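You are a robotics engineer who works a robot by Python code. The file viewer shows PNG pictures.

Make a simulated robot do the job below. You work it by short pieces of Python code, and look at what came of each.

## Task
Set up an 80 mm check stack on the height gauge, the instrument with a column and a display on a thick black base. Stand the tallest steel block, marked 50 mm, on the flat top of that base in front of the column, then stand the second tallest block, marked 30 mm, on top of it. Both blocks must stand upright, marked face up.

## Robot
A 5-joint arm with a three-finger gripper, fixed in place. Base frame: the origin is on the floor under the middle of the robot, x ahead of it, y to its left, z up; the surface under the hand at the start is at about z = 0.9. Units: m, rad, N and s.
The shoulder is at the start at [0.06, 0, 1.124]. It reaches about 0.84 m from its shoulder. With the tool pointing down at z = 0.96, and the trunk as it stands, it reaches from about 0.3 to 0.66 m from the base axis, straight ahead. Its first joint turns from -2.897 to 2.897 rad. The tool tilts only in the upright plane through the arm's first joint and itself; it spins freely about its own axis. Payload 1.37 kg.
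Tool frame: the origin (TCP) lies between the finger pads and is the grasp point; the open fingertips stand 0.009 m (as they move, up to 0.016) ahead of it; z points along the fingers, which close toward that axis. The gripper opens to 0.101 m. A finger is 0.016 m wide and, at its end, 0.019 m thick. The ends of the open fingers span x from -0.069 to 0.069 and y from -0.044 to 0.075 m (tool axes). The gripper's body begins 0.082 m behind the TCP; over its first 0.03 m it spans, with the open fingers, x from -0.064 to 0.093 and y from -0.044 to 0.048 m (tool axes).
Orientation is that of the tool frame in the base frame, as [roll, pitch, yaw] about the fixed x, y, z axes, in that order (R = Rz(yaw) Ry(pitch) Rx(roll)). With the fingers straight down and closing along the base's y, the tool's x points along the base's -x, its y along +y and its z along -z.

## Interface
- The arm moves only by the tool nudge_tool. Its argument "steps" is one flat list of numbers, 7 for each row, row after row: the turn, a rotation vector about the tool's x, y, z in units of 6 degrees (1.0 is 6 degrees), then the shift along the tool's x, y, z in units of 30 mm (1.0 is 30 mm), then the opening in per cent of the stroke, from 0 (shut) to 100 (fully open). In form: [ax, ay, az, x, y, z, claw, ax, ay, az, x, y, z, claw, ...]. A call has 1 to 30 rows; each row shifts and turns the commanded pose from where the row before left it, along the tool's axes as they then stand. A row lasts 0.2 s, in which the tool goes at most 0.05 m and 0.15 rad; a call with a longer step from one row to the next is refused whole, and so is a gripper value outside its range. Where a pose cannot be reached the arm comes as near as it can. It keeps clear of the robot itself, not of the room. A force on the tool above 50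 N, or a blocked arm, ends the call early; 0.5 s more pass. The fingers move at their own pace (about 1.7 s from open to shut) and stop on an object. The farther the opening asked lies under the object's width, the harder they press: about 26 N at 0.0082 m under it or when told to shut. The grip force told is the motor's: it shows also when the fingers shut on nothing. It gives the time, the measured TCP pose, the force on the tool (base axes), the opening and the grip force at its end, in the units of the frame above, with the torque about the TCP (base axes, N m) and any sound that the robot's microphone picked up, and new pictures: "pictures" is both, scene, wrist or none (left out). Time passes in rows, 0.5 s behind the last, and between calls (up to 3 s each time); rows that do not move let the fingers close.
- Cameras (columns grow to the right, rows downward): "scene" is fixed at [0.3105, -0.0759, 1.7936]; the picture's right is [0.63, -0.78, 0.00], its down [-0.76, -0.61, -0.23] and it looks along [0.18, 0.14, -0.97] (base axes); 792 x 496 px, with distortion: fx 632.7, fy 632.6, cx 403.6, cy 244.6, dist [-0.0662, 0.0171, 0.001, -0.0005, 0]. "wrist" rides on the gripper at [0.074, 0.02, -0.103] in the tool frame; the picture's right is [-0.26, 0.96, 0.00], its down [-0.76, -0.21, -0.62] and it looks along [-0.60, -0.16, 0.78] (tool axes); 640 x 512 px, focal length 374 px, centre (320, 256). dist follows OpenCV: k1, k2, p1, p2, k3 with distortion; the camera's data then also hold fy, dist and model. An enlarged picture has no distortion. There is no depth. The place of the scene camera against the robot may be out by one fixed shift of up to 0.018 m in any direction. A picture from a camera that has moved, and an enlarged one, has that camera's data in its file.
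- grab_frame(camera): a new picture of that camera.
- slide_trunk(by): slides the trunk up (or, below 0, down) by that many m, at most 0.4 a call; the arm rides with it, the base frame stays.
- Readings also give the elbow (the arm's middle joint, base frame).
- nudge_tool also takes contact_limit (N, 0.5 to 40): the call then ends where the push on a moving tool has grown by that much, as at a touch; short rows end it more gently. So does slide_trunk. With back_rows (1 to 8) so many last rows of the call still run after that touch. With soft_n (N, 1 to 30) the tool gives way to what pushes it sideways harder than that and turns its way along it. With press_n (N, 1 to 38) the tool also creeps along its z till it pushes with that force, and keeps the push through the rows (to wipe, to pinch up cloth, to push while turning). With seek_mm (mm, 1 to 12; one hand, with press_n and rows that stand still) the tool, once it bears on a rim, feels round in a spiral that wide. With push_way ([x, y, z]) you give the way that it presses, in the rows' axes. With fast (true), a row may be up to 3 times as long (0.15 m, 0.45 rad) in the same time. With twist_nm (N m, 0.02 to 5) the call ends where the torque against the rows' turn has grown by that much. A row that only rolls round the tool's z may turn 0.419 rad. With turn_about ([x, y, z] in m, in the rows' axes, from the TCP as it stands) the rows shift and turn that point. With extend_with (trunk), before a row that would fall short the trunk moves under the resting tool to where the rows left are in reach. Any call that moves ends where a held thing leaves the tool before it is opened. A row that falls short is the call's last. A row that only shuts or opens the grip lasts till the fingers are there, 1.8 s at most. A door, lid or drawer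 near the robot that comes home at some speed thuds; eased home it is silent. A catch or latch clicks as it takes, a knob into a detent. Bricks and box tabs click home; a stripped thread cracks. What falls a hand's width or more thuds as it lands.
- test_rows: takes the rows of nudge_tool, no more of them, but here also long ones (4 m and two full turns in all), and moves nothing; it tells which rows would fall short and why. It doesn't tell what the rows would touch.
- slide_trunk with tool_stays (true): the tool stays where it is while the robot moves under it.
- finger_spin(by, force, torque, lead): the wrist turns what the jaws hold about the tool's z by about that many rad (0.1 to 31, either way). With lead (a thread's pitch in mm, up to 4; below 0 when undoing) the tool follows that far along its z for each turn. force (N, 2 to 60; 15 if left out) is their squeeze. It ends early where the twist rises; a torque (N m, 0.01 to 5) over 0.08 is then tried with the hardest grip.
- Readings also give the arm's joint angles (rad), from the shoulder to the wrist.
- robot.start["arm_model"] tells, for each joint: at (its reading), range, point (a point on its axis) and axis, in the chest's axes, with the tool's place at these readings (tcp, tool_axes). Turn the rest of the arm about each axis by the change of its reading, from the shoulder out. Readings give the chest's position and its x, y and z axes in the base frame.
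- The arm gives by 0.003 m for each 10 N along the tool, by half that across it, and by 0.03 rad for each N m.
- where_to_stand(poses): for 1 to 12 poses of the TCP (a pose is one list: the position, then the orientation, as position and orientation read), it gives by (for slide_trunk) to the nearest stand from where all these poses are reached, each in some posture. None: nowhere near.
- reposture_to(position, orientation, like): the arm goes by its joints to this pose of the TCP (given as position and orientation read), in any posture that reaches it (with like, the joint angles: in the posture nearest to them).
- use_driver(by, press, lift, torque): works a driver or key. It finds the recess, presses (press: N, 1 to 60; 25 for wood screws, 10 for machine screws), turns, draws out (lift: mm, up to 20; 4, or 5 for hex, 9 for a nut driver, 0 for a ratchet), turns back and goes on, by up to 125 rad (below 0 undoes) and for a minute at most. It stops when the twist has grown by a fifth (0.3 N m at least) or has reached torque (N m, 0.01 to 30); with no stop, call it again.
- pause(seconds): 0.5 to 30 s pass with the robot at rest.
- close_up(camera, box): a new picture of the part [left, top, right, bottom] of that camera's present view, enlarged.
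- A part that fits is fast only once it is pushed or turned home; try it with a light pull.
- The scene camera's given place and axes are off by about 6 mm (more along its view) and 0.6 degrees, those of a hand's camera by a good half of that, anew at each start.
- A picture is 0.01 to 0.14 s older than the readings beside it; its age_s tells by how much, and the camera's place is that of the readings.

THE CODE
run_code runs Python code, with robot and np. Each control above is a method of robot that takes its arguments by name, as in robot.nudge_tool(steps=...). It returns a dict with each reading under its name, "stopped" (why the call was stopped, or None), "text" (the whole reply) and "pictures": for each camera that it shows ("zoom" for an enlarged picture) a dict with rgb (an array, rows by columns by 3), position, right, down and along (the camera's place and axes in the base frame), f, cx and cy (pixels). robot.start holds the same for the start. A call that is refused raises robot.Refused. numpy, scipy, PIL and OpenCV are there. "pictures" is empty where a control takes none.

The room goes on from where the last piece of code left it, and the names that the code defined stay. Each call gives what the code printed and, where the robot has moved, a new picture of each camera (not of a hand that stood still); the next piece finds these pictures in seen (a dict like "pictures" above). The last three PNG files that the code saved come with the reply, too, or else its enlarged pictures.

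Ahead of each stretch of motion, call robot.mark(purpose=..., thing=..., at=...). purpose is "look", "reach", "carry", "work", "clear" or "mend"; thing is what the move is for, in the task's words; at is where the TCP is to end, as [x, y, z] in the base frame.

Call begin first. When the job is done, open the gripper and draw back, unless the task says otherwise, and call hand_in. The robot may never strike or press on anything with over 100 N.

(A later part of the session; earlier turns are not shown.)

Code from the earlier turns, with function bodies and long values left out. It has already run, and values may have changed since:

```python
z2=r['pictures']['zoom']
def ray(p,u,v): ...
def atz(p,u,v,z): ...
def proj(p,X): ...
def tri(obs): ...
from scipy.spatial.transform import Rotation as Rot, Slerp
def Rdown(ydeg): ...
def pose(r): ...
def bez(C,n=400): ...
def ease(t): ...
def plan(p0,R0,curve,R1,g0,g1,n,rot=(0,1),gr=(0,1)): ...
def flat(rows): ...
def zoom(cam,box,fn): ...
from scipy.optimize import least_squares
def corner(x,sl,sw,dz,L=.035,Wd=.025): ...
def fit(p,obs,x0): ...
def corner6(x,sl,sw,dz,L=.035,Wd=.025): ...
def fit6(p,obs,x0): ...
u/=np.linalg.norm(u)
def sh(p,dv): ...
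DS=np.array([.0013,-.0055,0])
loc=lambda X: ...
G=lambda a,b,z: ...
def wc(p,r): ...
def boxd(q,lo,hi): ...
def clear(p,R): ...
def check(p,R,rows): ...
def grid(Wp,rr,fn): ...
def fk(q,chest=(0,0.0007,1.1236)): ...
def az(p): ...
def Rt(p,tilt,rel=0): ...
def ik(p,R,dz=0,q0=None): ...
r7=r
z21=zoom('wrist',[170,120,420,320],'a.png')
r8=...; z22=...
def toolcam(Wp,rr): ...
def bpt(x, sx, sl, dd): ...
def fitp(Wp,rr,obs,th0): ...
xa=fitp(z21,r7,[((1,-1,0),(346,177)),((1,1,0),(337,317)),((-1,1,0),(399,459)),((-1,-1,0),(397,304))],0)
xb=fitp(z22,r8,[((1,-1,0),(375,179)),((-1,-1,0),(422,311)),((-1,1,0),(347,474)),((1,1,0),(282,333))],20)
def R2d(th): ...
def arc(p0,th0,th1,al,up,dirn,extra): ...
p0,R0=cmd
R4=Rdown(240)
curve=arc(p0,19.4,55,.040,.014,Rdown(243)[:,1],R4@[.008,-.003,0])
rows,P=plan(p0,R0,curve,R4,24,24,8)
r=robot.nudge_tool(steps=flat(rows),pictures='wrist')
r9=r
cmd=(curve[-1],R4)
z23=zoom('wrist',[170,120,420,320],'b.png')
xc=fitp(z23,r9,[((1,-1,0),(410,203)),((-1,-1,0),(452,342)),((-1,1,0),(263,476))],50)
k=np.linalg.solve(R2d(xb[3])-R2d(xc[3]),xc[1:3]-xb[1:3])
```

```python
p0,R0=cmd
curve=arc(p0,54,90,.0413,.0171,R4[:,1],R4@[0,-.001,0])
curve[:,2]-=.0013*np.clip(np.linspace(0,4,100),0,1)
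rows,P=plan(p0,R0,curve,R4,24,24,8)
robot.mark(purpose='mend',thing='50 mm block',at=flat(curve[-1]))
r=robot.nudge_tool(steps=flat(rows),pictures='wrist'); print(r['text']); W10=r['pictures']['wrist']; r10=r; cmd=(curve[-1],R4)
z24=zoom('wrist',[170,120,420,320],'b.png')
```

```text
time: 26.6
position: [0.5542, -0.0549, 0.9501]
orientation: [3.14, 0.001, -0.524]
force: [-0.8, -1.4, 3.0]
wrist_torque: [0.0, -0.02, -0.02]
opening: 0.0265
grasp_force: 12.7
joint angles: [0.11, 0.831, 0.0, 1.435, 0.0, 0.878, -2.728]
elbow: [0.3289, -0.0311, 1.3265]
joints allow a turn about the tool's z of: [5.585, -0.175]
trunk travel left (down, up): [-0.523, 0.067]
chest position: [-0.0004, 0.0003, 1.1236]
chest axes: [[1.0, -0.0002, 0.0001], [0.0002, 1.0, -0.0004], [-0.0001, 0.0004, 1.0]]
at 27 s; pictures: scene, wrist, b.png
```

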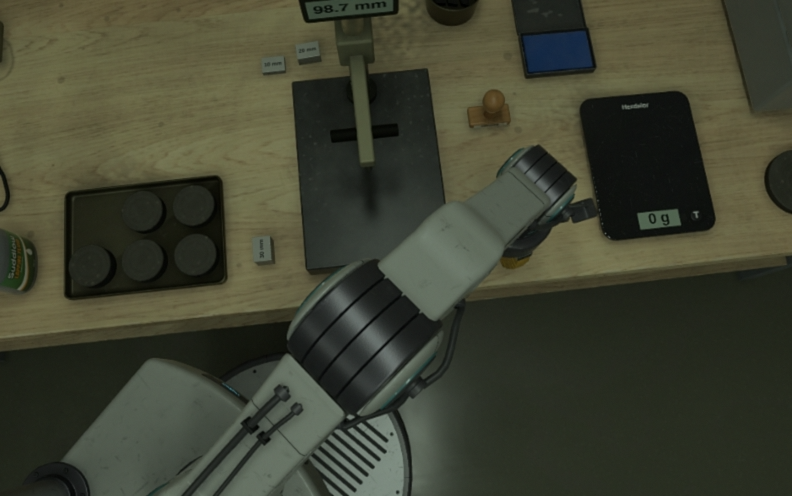

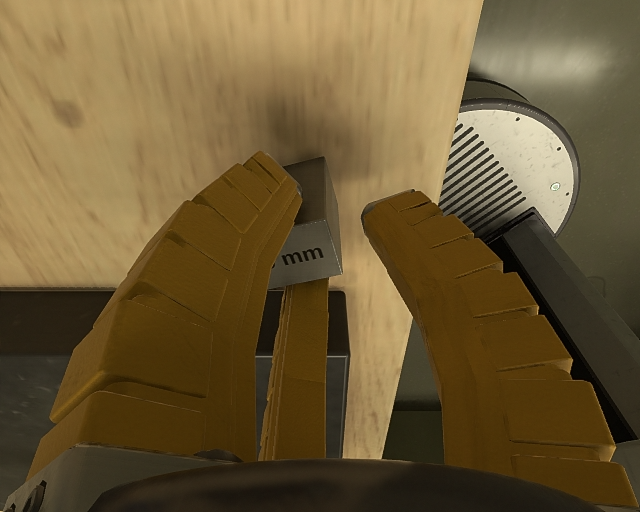

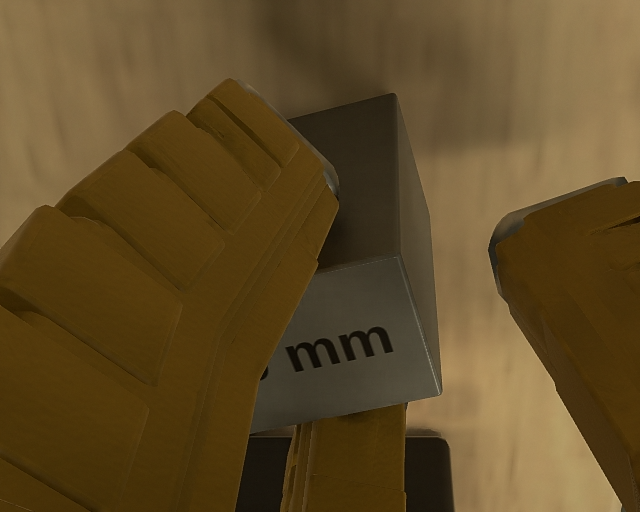

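```python
xd=fitp(z24,r10,[((1,-1,0),(401,253)),((-1,-1,0),(443,394)),((1,-1,.05),(395,92)),((-1,-1,.05),(429,212))],90)
print([np.linalg.solve(R2d(xd[3]),np.array([-.0125,.0073])-xd[1:3])])
```

```text
face centre [ 0.0004 -0.0131 -0.0009] th [89.751   0.2838] res 3.6 low edges [array([ 0.5523, -0.0587,  0.9009]), array([ 0.5699, -0.0285,  0.901 ])]
[array([-0.0082, -0.0006])]
at 27 s; pictures: none, as the robot has not moved
```

```python
p0,R0=cmd
tgt=p0+R4@[0,-.0005,0]; tgt[2]=.941
dz=p0[2]-tgt[2]
rows=[[0,0,0,0,0,0,34]]+list(plan(p0,R4,bez([p0,tgt]),R4,34,34,3)[0])+[[0,0,0,0,0,0,0]]
robot.mark(purpose='mend',thing='50 mm block',at=flat(tgt))
r=robot.nudge_tool(steps=flat(rows),pictures='wrist'); print(r['text']); W11=r['pictures']['wrist']; r11=r; cmd=(tgt,R4)
z25=zoom('wrist',[170,120,420,320],'a.png')
if not r['stopped'] and r['grasp_force']>20 and r['opening']>.017:
    p0=tgt; tgt=p0+[0,0,.012]+.002*u
    rows,P=plan(p0,R4,bez([p0,tgt]),R4,0,0,4)
    robot.mark(purpose='carry',thing='50 mm block',at=flat(G(.037,0,.987)))
    r=robot.nudge_tool(steps=flat(rows),pictures='wrist'); print(r['text']); W12=r['pictures']['wrist']; r12=r; cmd=(tgt,R4)
    z26=zoom('wrist',[170,120,420,320],'b.png')
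```

```text
time: 33.0
position: [0.5553, -0.0526, 0.9434]
orientation: [3.14, 0.001, -0.524]
force: [-0.9, 0.3, 2.8]
wrist_torque: [0.0, 0.01, 0.01]
opening: 0.022
grasp_force: 28.2
joint angles: [0.108, 0.845, 0.0, 1.433, 0.0, 0.866, -2.726]
elbow: [0.3346, -0.0306, 1.3217]
joints allow a turn about the tool's z of: [5.585, -0.175]
trunk travel left (down, up): [-0.523, 0.067]
chest position: [-0.0003, 0.0006, 1.1236]
chest axes: [[1.0, 0.0, -0.0001], [0.0, 1.0, -0.0006], [0.0001, 0.0006, 1.0]]
time: 34.2
position: [0.5565, -0.0508, 0.9521]
orientation: [3.14, 0.003, -0.524]
force: [-0.5, 0.6, -4.1]
wrist_torque: [-0.05, 0.01, -0.02]
opening: 0.0211
grasp_force: 27.9
joint angles: [0.105, 0.829, 0.0, 1.422, 0.0, 0.894, -2.723]
elbow: [0.3304, -0.0287, 1.3265]
joints allow a turn about the tool's z of: [5.585, -0.175]
trunk travel left (down, up): [-0.523, 0.067]
chest position: [0.0002, 0.0005, 1.1236]
chest axes: [[1.0, 0.0, -0.0006], [0.0, 1.0, -0.0005], [0.0006, 0.0005, 1.0]]
at 34 s; pictures: scene, wrist, a.png, b.png
```

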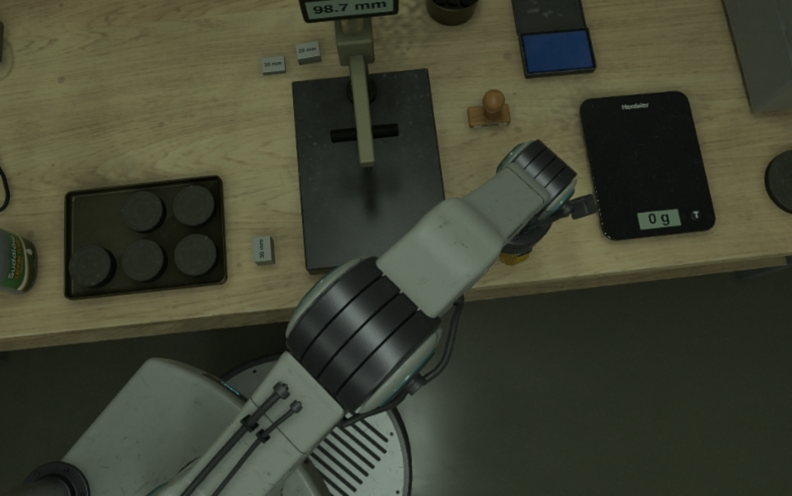

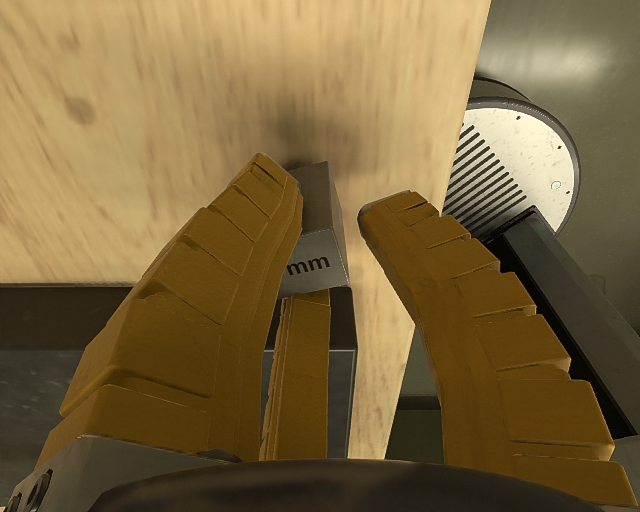

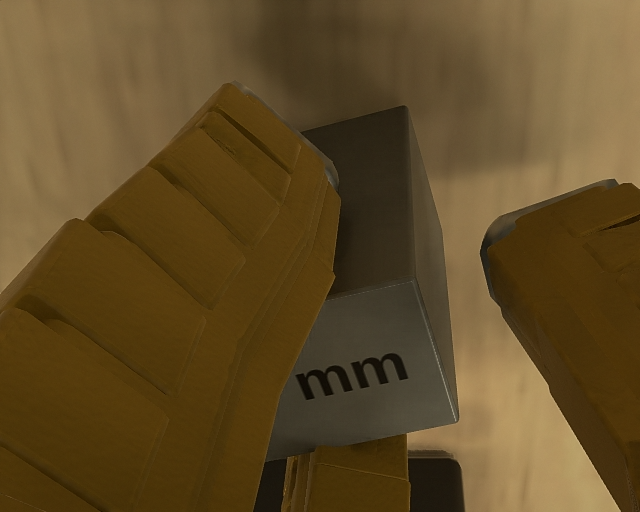

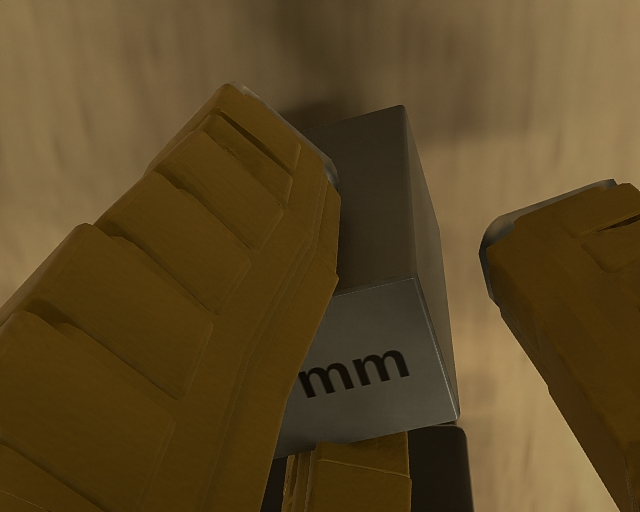

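```python
xe=fitp(z26,r12,[((1,-1,0),(416,276)),((-1,-1,0),(460,420)),((1,-1,.05),(403,104))],90)
p0,R0=cmd
R5=Rdown(224.9)
tgt=G(.037,0,.996)
curve=bez([p0,p0+[0,0,.06],G(.018,-.15,1.02),G(.016,-.04,1.015),G(.035,0,1.02),tgt])
rows,P=plan(p0,R0,curve,R5,0,0,20,rot=(.05,.7))
ck=check(p0,R0,rows); print(ck,np.abs(rows).max(0))
t=robot.test_rows(steps=flat(rows))['text'];print(t)
if ck[:,3].min()>.006 and 'every row' in t:
    robot.mark(purpose='carry',thing='50 mm block',at=flat(G(.037,0,.987)))
    r=robot.nudge_tool(steps=flat(rows),pictures='both'); print(r['text']); W13=r['pictures']['wrist']; r13=r; cmd=(tgt,R5)
    z27=zoom('wrist',[170,120,420,320],'a.png'); z28=zoom('scene',[270,100,470,280],'b.png')
```

```text
face centre [ 0.0005 -0.0112 -0.0073] th [89.0984  0.0294] res 0.9 low edges [array([ 0.554 , -0.0558,  0.9092]), array([ 0.5715, -0.0255,  0.9097])]
[[ 0.0179 -0.1672  0.9546  0.0931]
 [ 0.0179 -0.1671  0.959   0.0928]
 [ 0.0179 -0.1668  0.966   0.0921]
 [ 0.0179 -0.1655  0.9752  0.0905]
 [ 0.0179 -0.1621  0.9859  0.0876]
 [ 0.018  -0.1547  0.9963  0.0824]
 [ 0.0182 -0.1431  1.0041  0.074 ]
 [ 0.0186 -0.1289  1.0091  0.0616]
 [ 0.0192 -0.1135  1.0122  0.0485]
 [ 0.0201 -0.0976  1.014   0.0363]
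 [ 0.0213 -0.0816  1.0149  0.0269]
 [ 0.0229 -0.066   1.0152  0.0231]
 [ 0.0247 -0.051   1.0149  0.0205]
 [ 0.0267 -0.0371  1.014   0.0182]
 [ 0.0291 -0.0246  1.0125  0.0159]
 [ 0.0316 -0.0139  1.0102  0.0134]
 [ 0.0341 -0.0058  1.0066  0.0109]
 [ 0.036  -0.0012  1.0017  0.009 ]
 [ 0.0368 -0.0001  0.9975  0.0082]
 [ 0.037  -0.      0.996   0.008 ]] [0.     0.     0.2898 0.5288 0.0833 0.3553 0.    ]
every row is in reach
time: 40.6
position: [0.452, 0.0795, 0.9954]
orientation: [3.141, 0.0, -0.786]
force: [0.6, -0.7, -3.7]
wrist_torque: [-0.02, 0.04, -0.02]
opening: 0.0211
grasp_force: 27.4
joint angles: [-0.199, 0.511, 0.0, 1.888, 0.0, 0.742, -2.157]
elbow: [0.2519, 0.0383, 1.4017]
joints allow a turn about the tool's z of: [5.061, -0.698]
trunk travel left (down, up): [-0.523, 0.067]
chest position: [-0.0002, 0.001, 1.1236]
chest axes: [[1.0, 0.0, -0.0002], [0.0, 1.0, -0.0009], [0.0002, 0.0009, 1.0]]
at 41 s; pictures: scene, wrist, a.png, b.png
```

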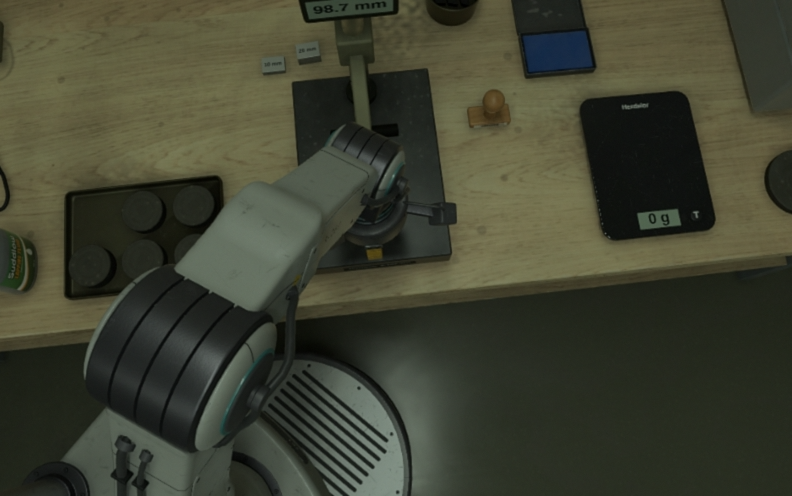

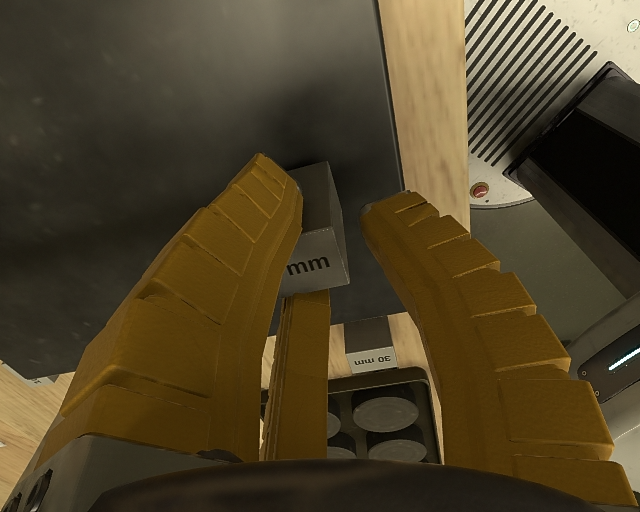

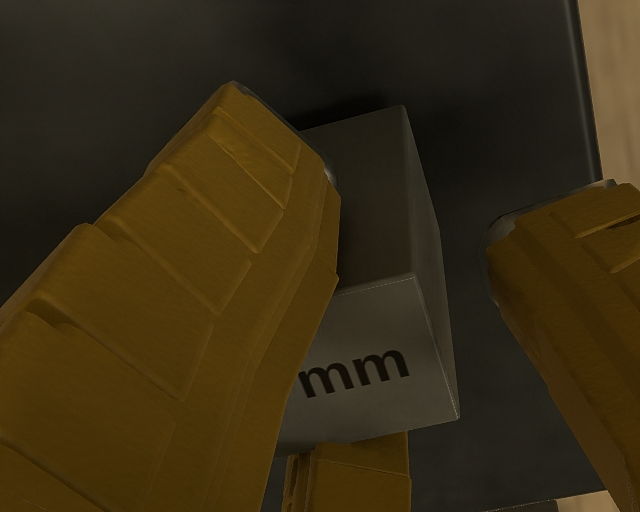

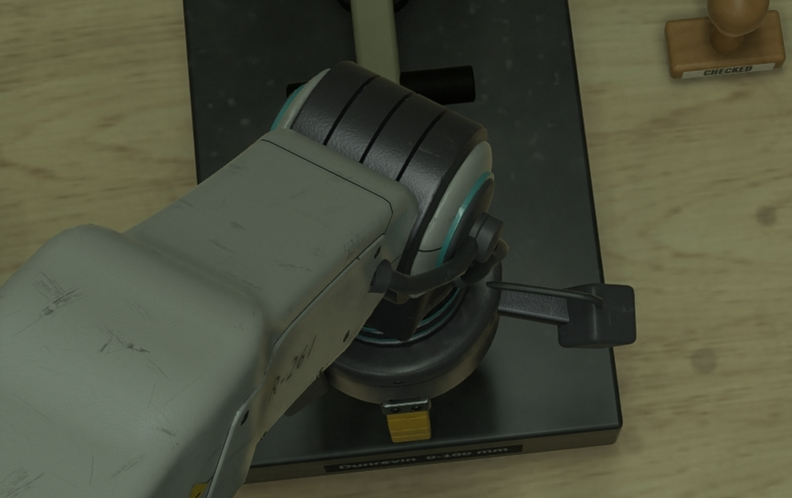

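```python
rows=[[0,0,0,0,0,.002/.03,0]]*2+[[0,0,0,0,0,.0012/.03,0]]*10
r=robot.nudge_tool(steps=flat(rows),contact_limit=3.5,pictures='wrist'); print(r['text']); W14=r['pictures']['wrist']; r14=r
z29=zoom('wrist',[170,120,420,320],'a.png'); z30=zoom('wrist',[310,300,450,412],'b.png')
```

```text
time: 45.0
position: [0.4528, 0.0791, 0.9863]
orientation: [3.141, -0.002, -0.786]
force: [0.3, 1.2, 0.5]
wrist_torque: [0.0, 0.03, -0.04]
opening: 0.0214
grasp_force: 27.6
joint angles: [-0.199, 0.527, 0.0, 1.897, 0.0, 0.717, -2.155]
elbow: [0.2534, 0.0418, 1.3979]
joints allow a turn about the tool's z of: [5.061, -0.698]
trunk travel left (down, up): [-0.523, 0.067]
chest position: [-0.0005, 0.0011, 1.1236]
chest axes: [[1.0, 0.0, 0.0001], [0.0, 1.0, -0.0011], [-0.0001, 0.0011, 1.0]]
stopped in row 9: the force on the tool changed by as much as was asked; the commanded pose now lies on the row's line, as far along as the tool got
at 45 s; pictures: scene, wrist, a.png, b.png
```

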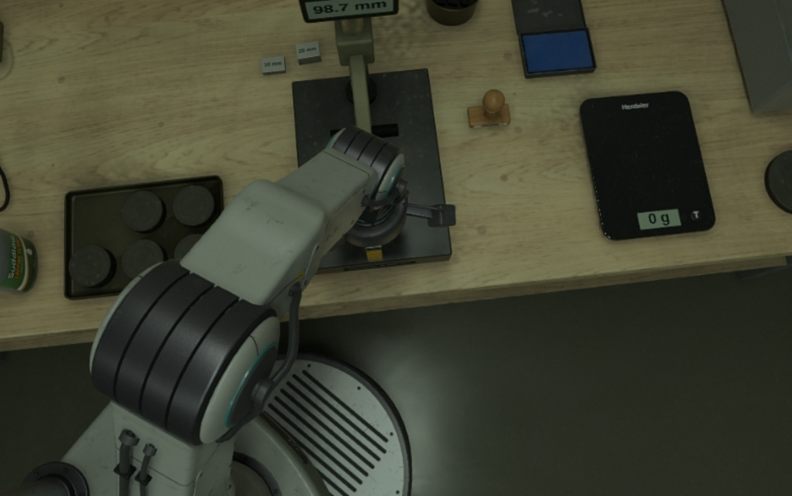

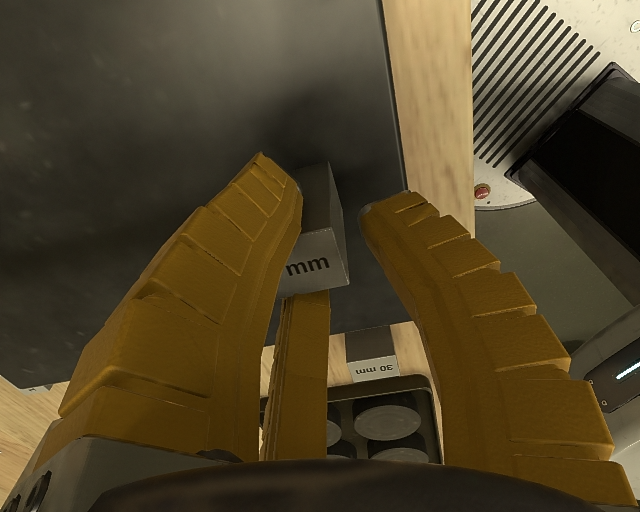

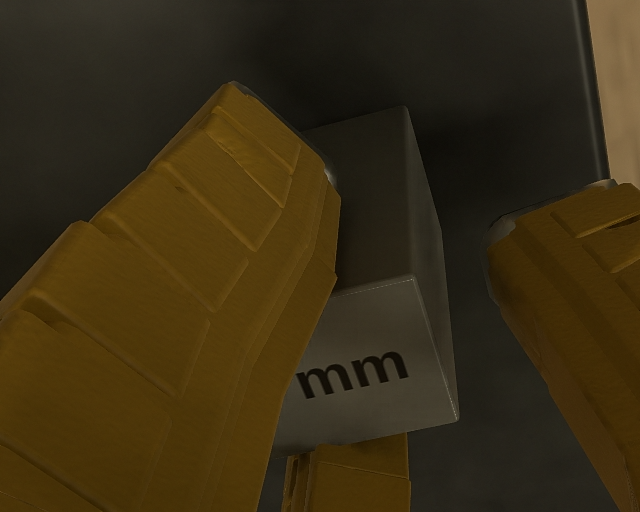

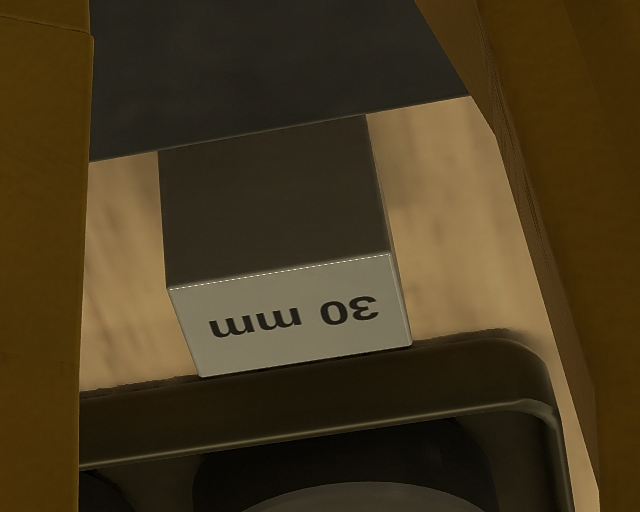

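```python
xf=fitp(z29,r14,[((1,-1,0),(415,275)),((-1,-1,0),(459,420)),((1,-1,.05),(407,105))],90)
p,R=pose(r14); top50=p+R@xf[:3]; print(top50,loc(top50))
b=wc(z30,r14); a=sh(z2,DS)
T=np.array([atz(b,*q,.9295) for q in((167,289),(390,251),(413,346),(199,378))]); print(T.mean(0),[loc(t) for t in T])
T=np.array([atz(a,*q,.93) for q in[(333,186),(421,178),(429,298),(340,307)]]); c30=T.mean(0); print(c30,loc(c30),[loc(t) for t in T])
for h in (.91,.915,.92,.925): print(h,loc(atz(b,300,436,h)),loc(atz(a,197,300,h)))
print(loc(atz(b,150,385,.9)),loc(atz(a,209,300,.9)))
```

```text
face centre [-0.0001 -0.0114 -0.0067] th [89.9304  0.2818] res 1.1 low edges [array([0.4485, 0.0748, 0.943 ]), array([0.4733, 0.0995, 0.943 ])]
[0.4608 0.0872 0.993 ] [ 0.0477 -0.0002  0.993 ]
[0.3446 0.1951 0.9295] [array([0.059 , 0.1456, 0.9295]), array([0.0239, 0.1454, 0.9295]), array([0.0239, 0.1712, 0.9295]), array([0.0593, 0.1708, 0.9295])]
[0.3401 0.1967 0.93  ] [0.0396 0.1626 0.93  ] [array([0.0573, 0.1751, 0.93  ]), array([0.057 , 0.1501, 0.93  ]), array([0.0219, 0.15  , 0.93  ]), array([0.022, 0.175, 0.93 ])]
0.91 [0.0497 0.2249 0.91  ] [0.0331 0.2203 0.91  ]
0.915 [0.0488 0.2166 0.915 ] [0.032  0.2189 0.915 ]
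0.92 [0.0479 0.2083 0.92  ] [0.0308 0.2176 0.92  ]
0.925 [0.0471 0.1999 0.925 ] [0.0296 0.2163 0.925 ]
[0.0767 0.2157 0.9   ] [0.0351 0.2194 0.9   ]
at 45 s; pictures: none, as the robot has not moved
```

```python
p0=G(.037,0,.9865)
robot.mark(purpose='clear',thing='50 mm block',at=flat(p0))
r=robot.nudge_tool(steps=[0,0,0,0,0,0,48],pictures='wrist'); print(r['text']); r15=r; W15=r['pictures']['wrist']
z31=zoom('wrist',[170,120,420,320],'a.png')
tgt=G(.0285,.161,.966)
curve=bez([p0,G(.035,0,1.05),G(.02,-.005,1.065),G(.02,.15,1.06),G(.0285,.161,1.04),tgt])
rows,P=plan(p0,R5,curve,R5,48,50,15)
ck=check(p0,R5,rows); print(ck,np.abs(rows).max(0))
t=robot.test_rows(steps=flat(rows))['text'];print(t)
if ck[:,3].min()>.006 and 'every row' in t and r['opening']>.044:
    robot.mark(purpose='reach',thing='30 mm block',at=flat(G(.0285,.161,.924)))
    r=robot.nudge_tool(steps=flat(rows),pictures='both'); print(r['text']); W16=r['pictures']['wrist']; r16=r; cmd=(tgt,R5)
    z32=zoom('wrist',[170,100,420,300],'b.png'); z33=zoom('scene',[320,170,440,280],'c.png')
```

```text
time: 46.0
position: [0.4501, 0.079, 0.9873]
orientation: [3.141, 0.0, -0.787]
force: [-0.3, -0.7, 0.4]
mean force: [-0.15, 0.62, 0.5]
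wrist_torque: [0.01, -0.03, -0.01]
opening: 0.0475
grasp_force: 2.8
joint angles: [-0.199, 0.527, 0.0, 1.899, 0.0, 0.716, -2.157]
elbow: [0.2554, 0.0398, 1.3951]
joints allow a turn about the tool's z of: [5.061, -0.698]
trunk travel left (down, up): [-0.523, 0.067]
chest position: [-0.0004, 0.0009, 1.1236]
chest axes: [[1.0, -0.0001, 0.0], [0.0001, 1.0, -0.0009], [0.0, 0.0009, 1.0]]
[[ 0.0369 -0.      0.9898  0.0081]
 [ 0.0364  0.      0.9992  0.0086]
 [ 0.035   0.0009  1.0135  0.01  ]
 [ 0.0321  0.0066  1.0309  0.0205]
 [ 0.0286  0.0229  1.0446  0.0254]
 [ 0.026   0.046   1.0508  0.0208]
 [ 0.0246  0.0716  1.0518  0.0245]
 [ 0.0242  0.0974  1.0488  0.0397]
 [ 0.0246  0.1219  1.0415  0.039 ]
 [ 0.0257  0.1424  1.0288  0.0468]
 [ 0.0271  0.1549  1.0111  0.0537]
 [ 0.028   0.1596  0.9931  0.0548]
 [ 0.0284  0.1608  0.9787  0.055 ]
 [ 0.0285  0.161   0.9693  0.0551]
 [ 0.0285  0.161   0.966   0.055 ]] [ 0.      0.      0.      0.8623  0.1191  0.5986 50.    ]
every row is in reach
time: 50.0
position: [0.3318, 0.1881, 0.9687]
orientation: [3.141, -0.002, -0.787]
force: [-0.3, 0.3, 0.5]
wrist_torque: [-0.02, 0.01, -0.02]
opening: 0.0475
grasp_force: 3.1
joint angles: [-0.6, 0.431, 0.0, 2.208, 0.0, 0.503, -1.754]
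elbow: [0.2029, 0.097, 1.415]
joints allow a turn about the tool's z of: [4.712, -1.222]
trunk travel left (down, up): [-0.523, 0.067]
chest position: [-0.0016, 0.0016, 1.1234]
chest axes: [[1.0, 0.0, 0.0003], [0.0, 1.0, -0.0012], [-0.0003, 0.0012, 1.0]]
at 50 s; pictures: scene, wrist, a.png, b.png, c.png
```

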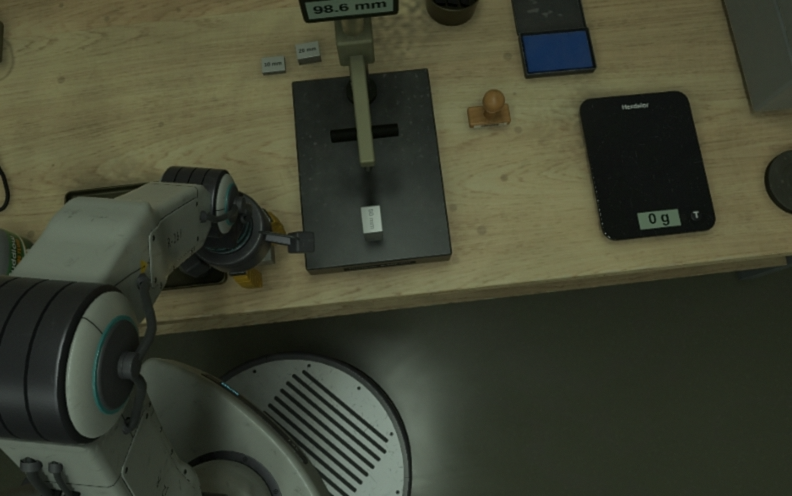

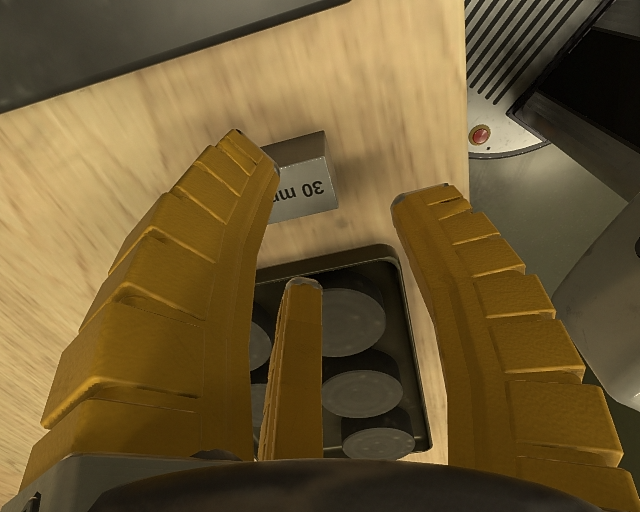

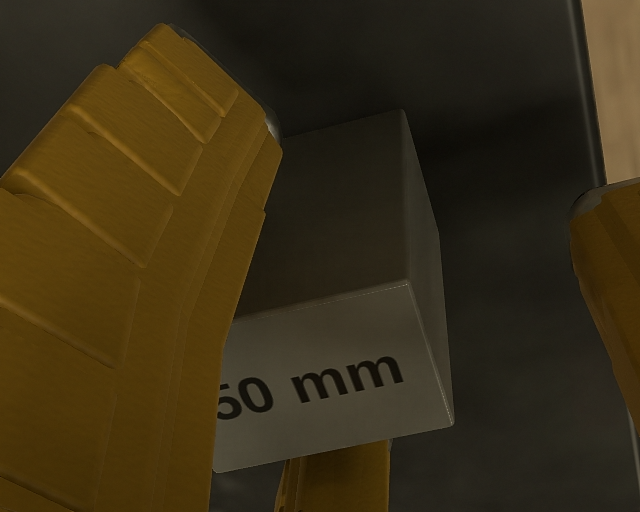

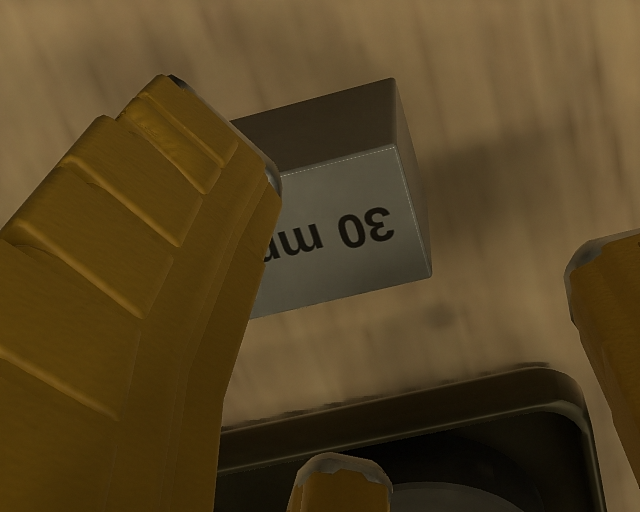

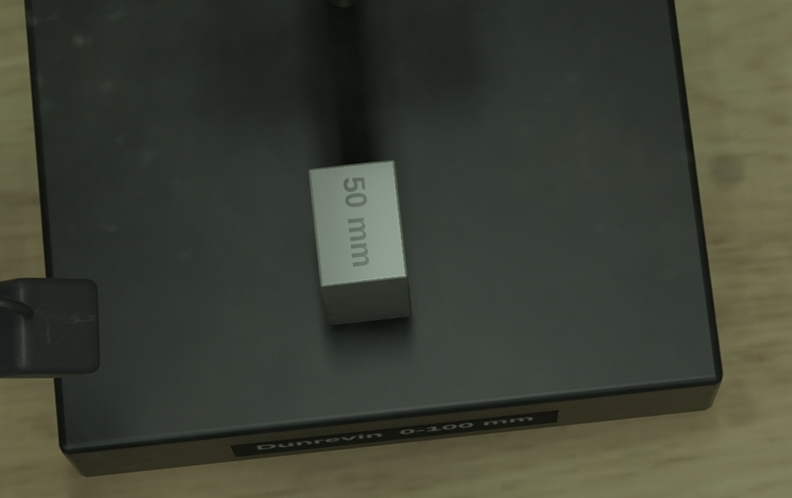

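```python
xg=fitp(z31,r15,[((1,-1,0),(409,281)),((-1,-1,0),(454,426)),((-1,1,0),(217,473)),((1,-1,.05),(403,109))],90)
a=sh(z33,DS); T=np.array([atz(a,*q,.994) for q in[(309,169),(394,161),(407,277),(321,286)]]); print('50 by scene',loc(T.mean(0)),[loc(t) for t in T])
xh=fitp(z32,r16,[((1,-1,0),(396,144)),((-1,-1,0),(432,277)),((1,-1,.03),(394,77))],90)
c=toolcam(z32,r16); p,R=pose(r16); print(loc(p))
for zt in (.0375,.0395):
    T=np.array([atz(c,396,144,zt),atz(c,432,277,zt),atz(c,394,77,zt+.03),atz(c,282,173,zt),atz(c,250,320,zt)]); print(T)
ctr=np.array([(T[0,0]+T[1,0])/2+.0005,(T[0,1]+T[1,1])/2-.0175]); print(ctr)
d=np.array([ctr[0],ctr[1]+.012,0])
if np.abs(d).max()<.005:
    p0=cmd[0]; tgt=p0+R5@d; tgt[2]=.9235
    rows,P=plan(p0,R5,bez([p0,[tgt[0],tgt[1],.95],tgt]),R5,48,48,6)
    r=robot.nudge_tool(steps=flat(np.vstack([rows,[0,0,0,0,0,0,0]])),pictures='wrist'); print(r['text']); r17=r; cmd=(tgt,R5)
    z34=zoom('wrist',[170,120,420,320],'a.png')
```

```text
face centre [-0.0001 -0.0121 -0.0074] th [90.079   0.0829] res 1.2 low edges [array([0.4461, 0.0752, 0.9447]), array([0.4709, 0.0999, 0.9446])]
50 by scene [0.0474 0.0036 0.994 ] [array([0.0652, 0.0161, 0.994 ]), array([ 0.0649, -0.0087,  0.994 ]), array([ 0.0298, -0.009 ,  0.994 ]), array([0.0298, 0.0159, 0.994 ])]
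face centre [ 0.0023 -0.0128  0.043 ] th [90.1449 -0.2756] res 3.7 low edges [array([0.3302, 0.1828, 0.8757]), array([0.3549, 0.2076, 0.8756])]
[0.0276 0.1623 0.9687]
[[ 0.0175  0.0053  0.0375]
 [-0.0074  0.0051  0.0375]
 [ 0.0173  0.0052  0.0675]
 [ 0.0176 -0.0134  0.0375]
 [-0.0075 -0.0281  0.0375]]
[[ 0.0166  0.0051  0.0395]
 [-0.0086  0.0049  0.0395]
 [ 0.0166  0.005   0.0695]
 [ 0.0167 -0.0139  0.0395]
 [-0.0087 -0.0287  0.0395]]
[ 0.0045 -0.0125]
time: 56.6
position: [0.3368, 0.1856, 0.9259]
orientation: [3.141, -0.002, -0.786]
force: [-0.2, -0.8, 4.5]
wrist_torque: [-0.02, 0.01, -0.02]
opening: 0.0219
grasp_force: 28.2
joint angles: [-0.586, 0.545, 0.0, 2.229, 0.0, 0.367, -1.768]
elbow: [0.2322, 0.1156, 1.3942]
joints allow a turn about the tool's z of: [4.712, -1.222]
trunk travel left (down, up): [-0.523, 0.067]
chest position: [-0.0018, 0.0014, 1.1234]
chest axes: [[1.0, 0.0, 0.0005], [0.0, 1.0, -0.0011], [-0.0005, 0.0011, 1.0]]
at 57 s; pictures: scene, wrist, a.png
```

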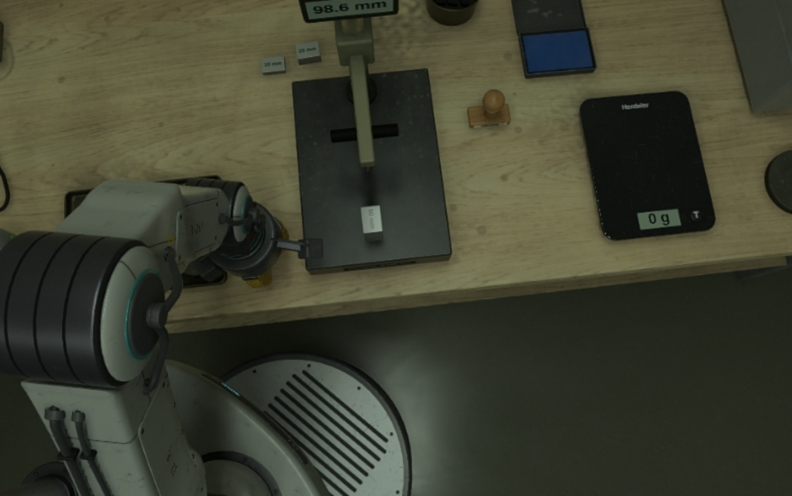

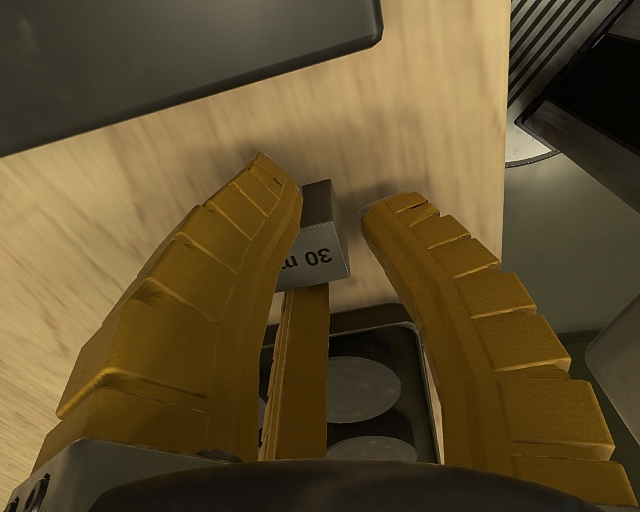

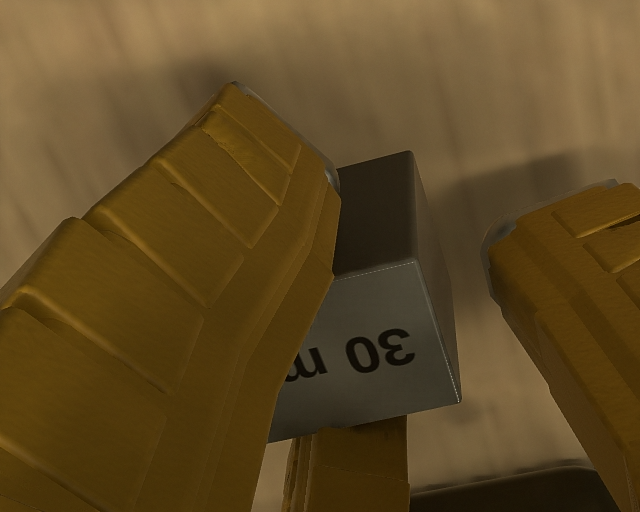

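```python
xi=fitp(z34,r17,[((1,-1,0),(418,258)),((-1,-1,0),(462,402)),((1,-1,.03),(412,150))],90)
p0=cmd[0]
tgt=G(.0367,0,1.030)
curve=bez([p0,p0+[0,0,.10],G(.022,.15,1.07),G(.018,.04,1.055),G(.035,0,1.058),tgt])
rows,P=plan(p0,R5,curve,R5,0,0,21)
ck=check(p0,R5,rows); print(ck,np.abs(rows).max(0))
t=robot.test_rows(steps=flat(rows))['text'];print(t)
if ck[:,3].min()>.006 and 'every row' in t:
    robot.mark(purpose='carry',thing='30 mm block',at=flat(G(.0367,0,1.02)))
    r=robot.nudge_tool(steps=flat(rows),pictures='both'); print(r['text']); r18=r; cmd=(tgt,R5)
    z35=zoom('wrist',[170,100,420,300],'a.png'); z36=zoom('scene',[320,170,440,280],'b.png')
```

```text
face centre [ 0.0001 -0.011  -0.0035] th [89.7047 -0.0986] res 1.0 low edges [array([0.3325, 0.181 , 0.8793]), array([0.3572, 0.2058, 0.8794])]
[[ 0.029   0.1565  0.9252  0.0526]
 [ 0.029   0.1565  0.9301  0.0526]
 [ 0.0289  0.1564  0.9379  0.0527]
 [ 0.0288  0.1562  0.9483  0.0527]
 [ 0.0286  0.1556  0.9608  0.0527]
 [ 0.0282  0.1542  0.9751  0.0525]
 [ 0.0276  0.1515  0.9907  0.0521]
 [ 0.0268  0.1462  1.0069  0.0479]
 [ 0.0258  0.1374  1.0224  0.0409]
 [ 0.025   0.1243  1.0353  0.0362]
 [ 0.0245  0.1081  1.0444  0.0364]
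 [ 0.0245  0.0906  1.0499  0.0371]
 [ 0.0251  0.0729  1.0528  0.0247]
 [ 0.0262  0.0559  1.0536  0.0207]
 [ 0.0278  0.0401  1.053   0.0189]
 [ 0.0297  0.026   1.0509  0.0229]
 [ 0.032   0.0142  1.0476  0.0268]
 [ 0.0342  0.0055  1.0426  0.0292]
 [ 0.0359  0.0011  1.0365  0.0233]
 [ 0.0366  0.0001  1.0317  0.0187]
 [ 0.0367 -0.      1.03    0.0171]] [0.     0.     0.     0.589  0.076  0.5408 0.    ]
every row is in reach
time: 63.0
position: [0.4526, 0.0803, 1.0306]
orientation: [3.139, 0.0, -0.786]
force: [-0.8, -1.5, -2.8]
wrist_torque: [-0.05, 0.04, 0.03]
opening: 0.0211
grasp_force: 28.1
joint angles: [-0.199, 0.452, 0.0, 1.834, 0.0, 0.855, -2.157]
elbow: [0.2375, 0.033, 1.411]
joints allow a turn about the tool's z of: [5.061, -0.698]
trunk travel left (down, up): [-0.523, 0.067]
chest position: [-0.0012, 0.0013, 1.1234]
chest axes: [[1.0, 0.0, -0.0001], [0.0, 1.0, -0.001], [0.0001, 0.001, 1.0]]
at 63 s; pictures: scene, wrist, a.png, b.png
```

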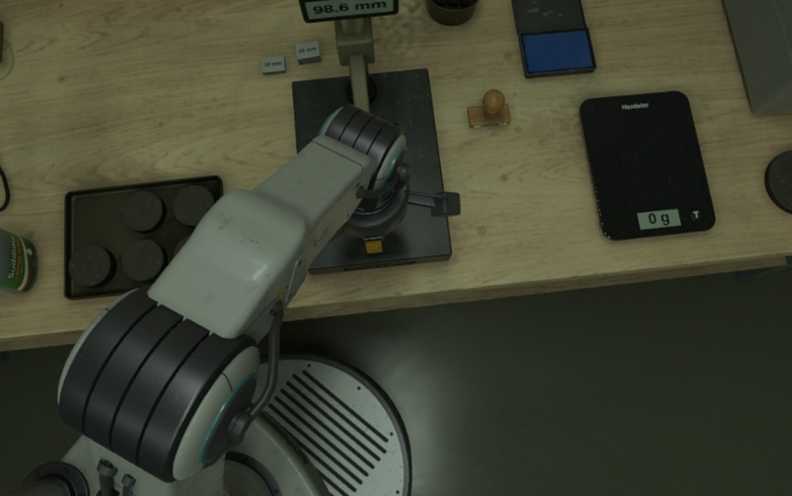

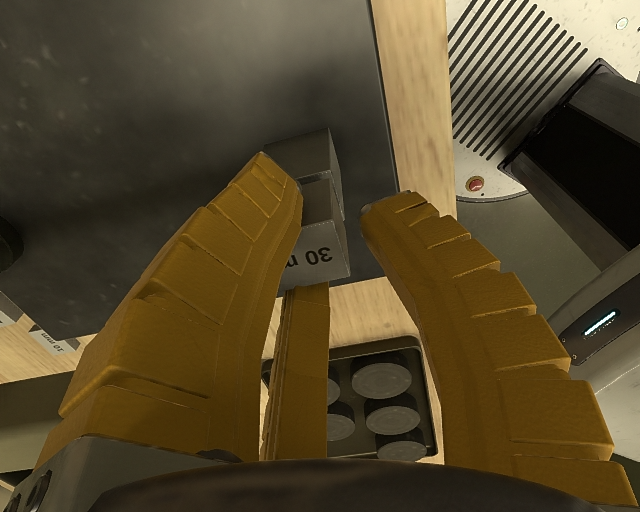

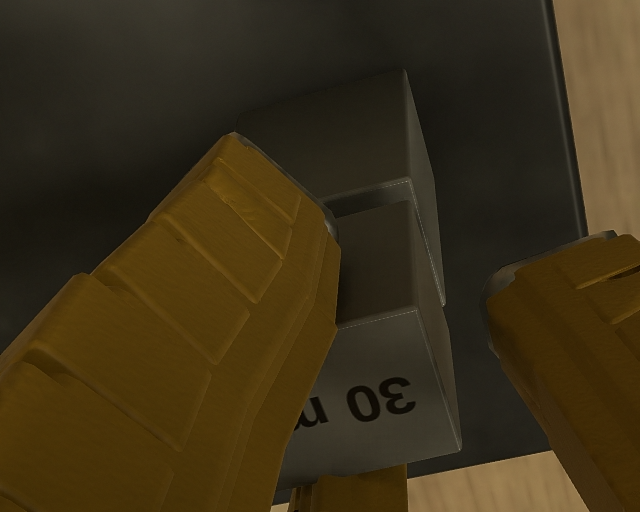

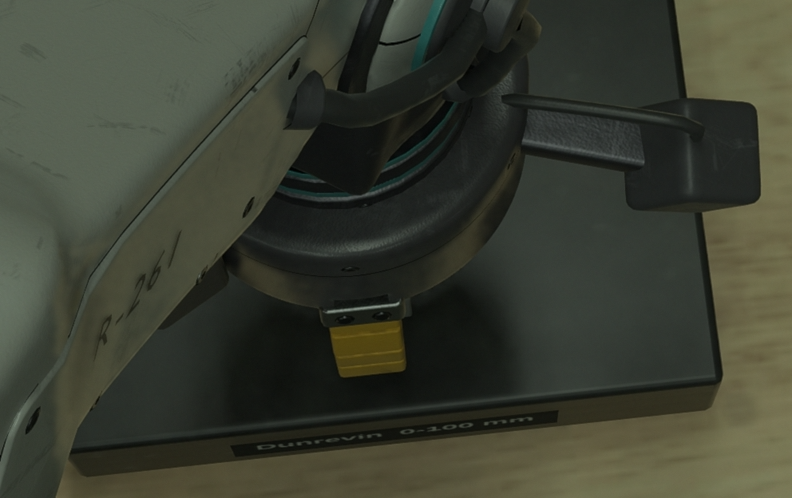

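```python
xj=fitp(z35,r18,[((1,-1,0),(418,307)),((-1,-1,0),(462,451)),((1,-1,.03),(409,199))],90)
c=toolcam(z35,r18); zt=1.030-.9865-.007
T=np.array([atz(c,411,177,zt),atz(c,445,305,zt),atz(c,405,68,zt+.05)]); print(T)
lowc=bpt(xj,1,-1,.03); print(lowc)
d=(T[0]-lowc)[:2]; print('offset',d)
if np.abs(d).max()<.003:
    rows=[[0,0,0,d[0]/3/.03,d[1]/3/.03,.002/.03,0]]*3+[[0,0,0,0,0,.0012/.03,0]]*9
    r=robot.nudge_tool(steps=flat(rows),contact_limit=3.0,pictures='wrist'); print(r['text']); r19=r
    z37=zoom('wrist',[170,100,420,300],'a.png')
```

```text
face centre [ 0.0004 -0.0108 -0.0035] th [88.8482 -0.3504] res 0.3 low edges [array([0.4488, 0.0759, 0.9838]), array([0.4734, 0.1007, 0.9844])]
[[ 0.0118  0.0062  0.0365]
 [-0.013   0.006   0.0365]
 [ 0.0117  0.006   0.0865]]
[0.013  0.006  0.0269]
offset [-0.0011  0.0002]
time: 67.5
position: [0.4514, 0.0801, 1.0211]
orientation: [3.139, 0.0, -0.786]
force: [-0.4, 0.2, 0.5]
wrist_torque: [-0.02, 0.03, 0.01]
opening: 0.0218
grasp_force: 27.6
joint angles: [-0.199, 0.468, 0.0, 1.85, 0.0, 0.826, -2.155]
elbow: [0.2417, 0.0362, 1.4111]
joints allow a turn about the tool's z of: [5.061, -0.698]
trunk travel left (down, up): [-0.523, 0.067]
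chest position: [-0.0015, 0.0012, 1.1234]
chest axes: [[1.0, 0.0, 0.0002], [0.0, 1.0, -0.0009], [-0.0002, 0.0009, 1.0]]
stopped in row 9: the force on the tool changed by as much as was asked; the commanded pose now lies on the row's line, as far along as the tool got
at 68 s; pictures: scene, wrist, a.png
```

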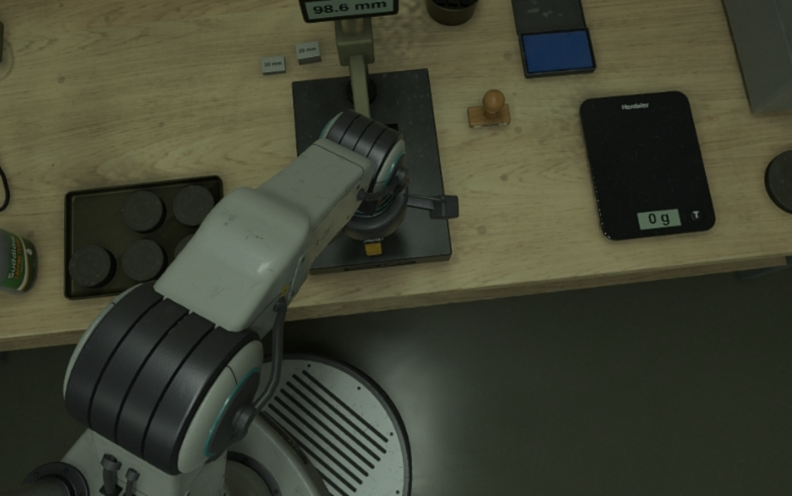

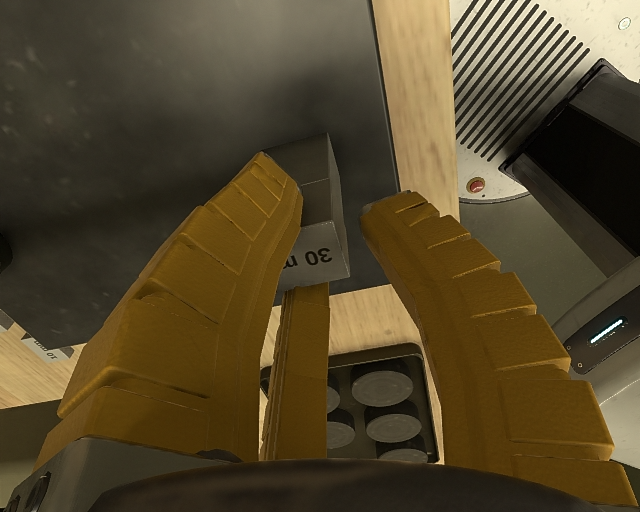

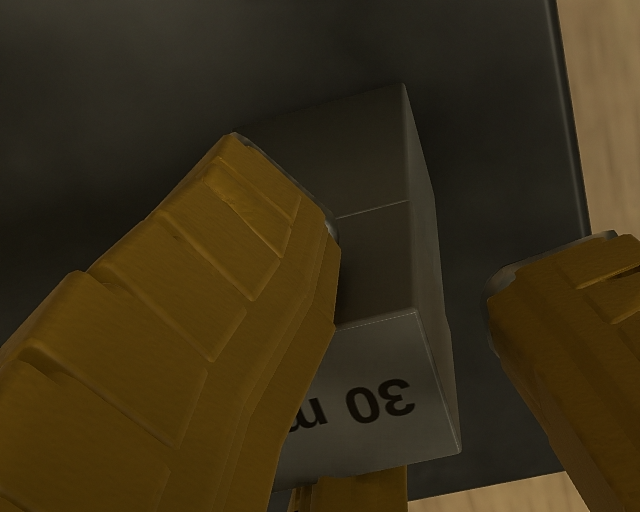

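```python
p0=pose(r19)[0]; tgt=G(.0,.11,1.15)
curve=bez([p0,G(.034,.001,1.09),G(.01,.02,1.145),tgt])
rows,P=plan(p0,R5,curve,R5,52,100,11,gr=(.4,1))
ck=check(p0,R5,rows); print(ck[:,3].min())
t=robot.test_rows(steps=flat(rows))['text'];print(t)
if ck[:,3].min()>.006 and 'every row' in t:
    robot.mark(purpose='clear',thing='30 mm block',at=flat(tgt))
    r=robot.nudge_tool(steps=flat(np.vstack([[0,0,0,0,0,0,52],rows])),pictures='both'); print(r['text']); r20=r
    z38=zoom('scene',[320,170,440,280],'a.png'); z39=zoom('scene',[240,0,540,290],'b.png')
```

```text
0.01407456999268573
every row is in reach
time: 73.0
position: [0.3484, 0.1309, 1.1506]
orientation: [-3.137, -0.004, -0.785]
force: [0.8, -0.1, 0.6]
wrist_torque: [0.0, 0.01, 0.0]
opening: 0.0989
grasp_force: 0.1
joint angles: [-0.424, 0.075, 0.0, 1.906, 0.0, 1.155, -1.932]
elbow: [0.1143, 0.0241, 1.4609]
joints allow a turn about the tool's z of: [4.887, -1.047]
trunk travel left (down, up): [-0.523, 0.067]
chest position: [-0.0018, 0.0013, 1.1234]
chest axes: [[1.0, 0.0, 0.0005], [0.0, 1.0, -0.001], [-0.0005, 0.001, 1.0]]
at 73 s; pictures: scene, wrist, a.png, b.png
```

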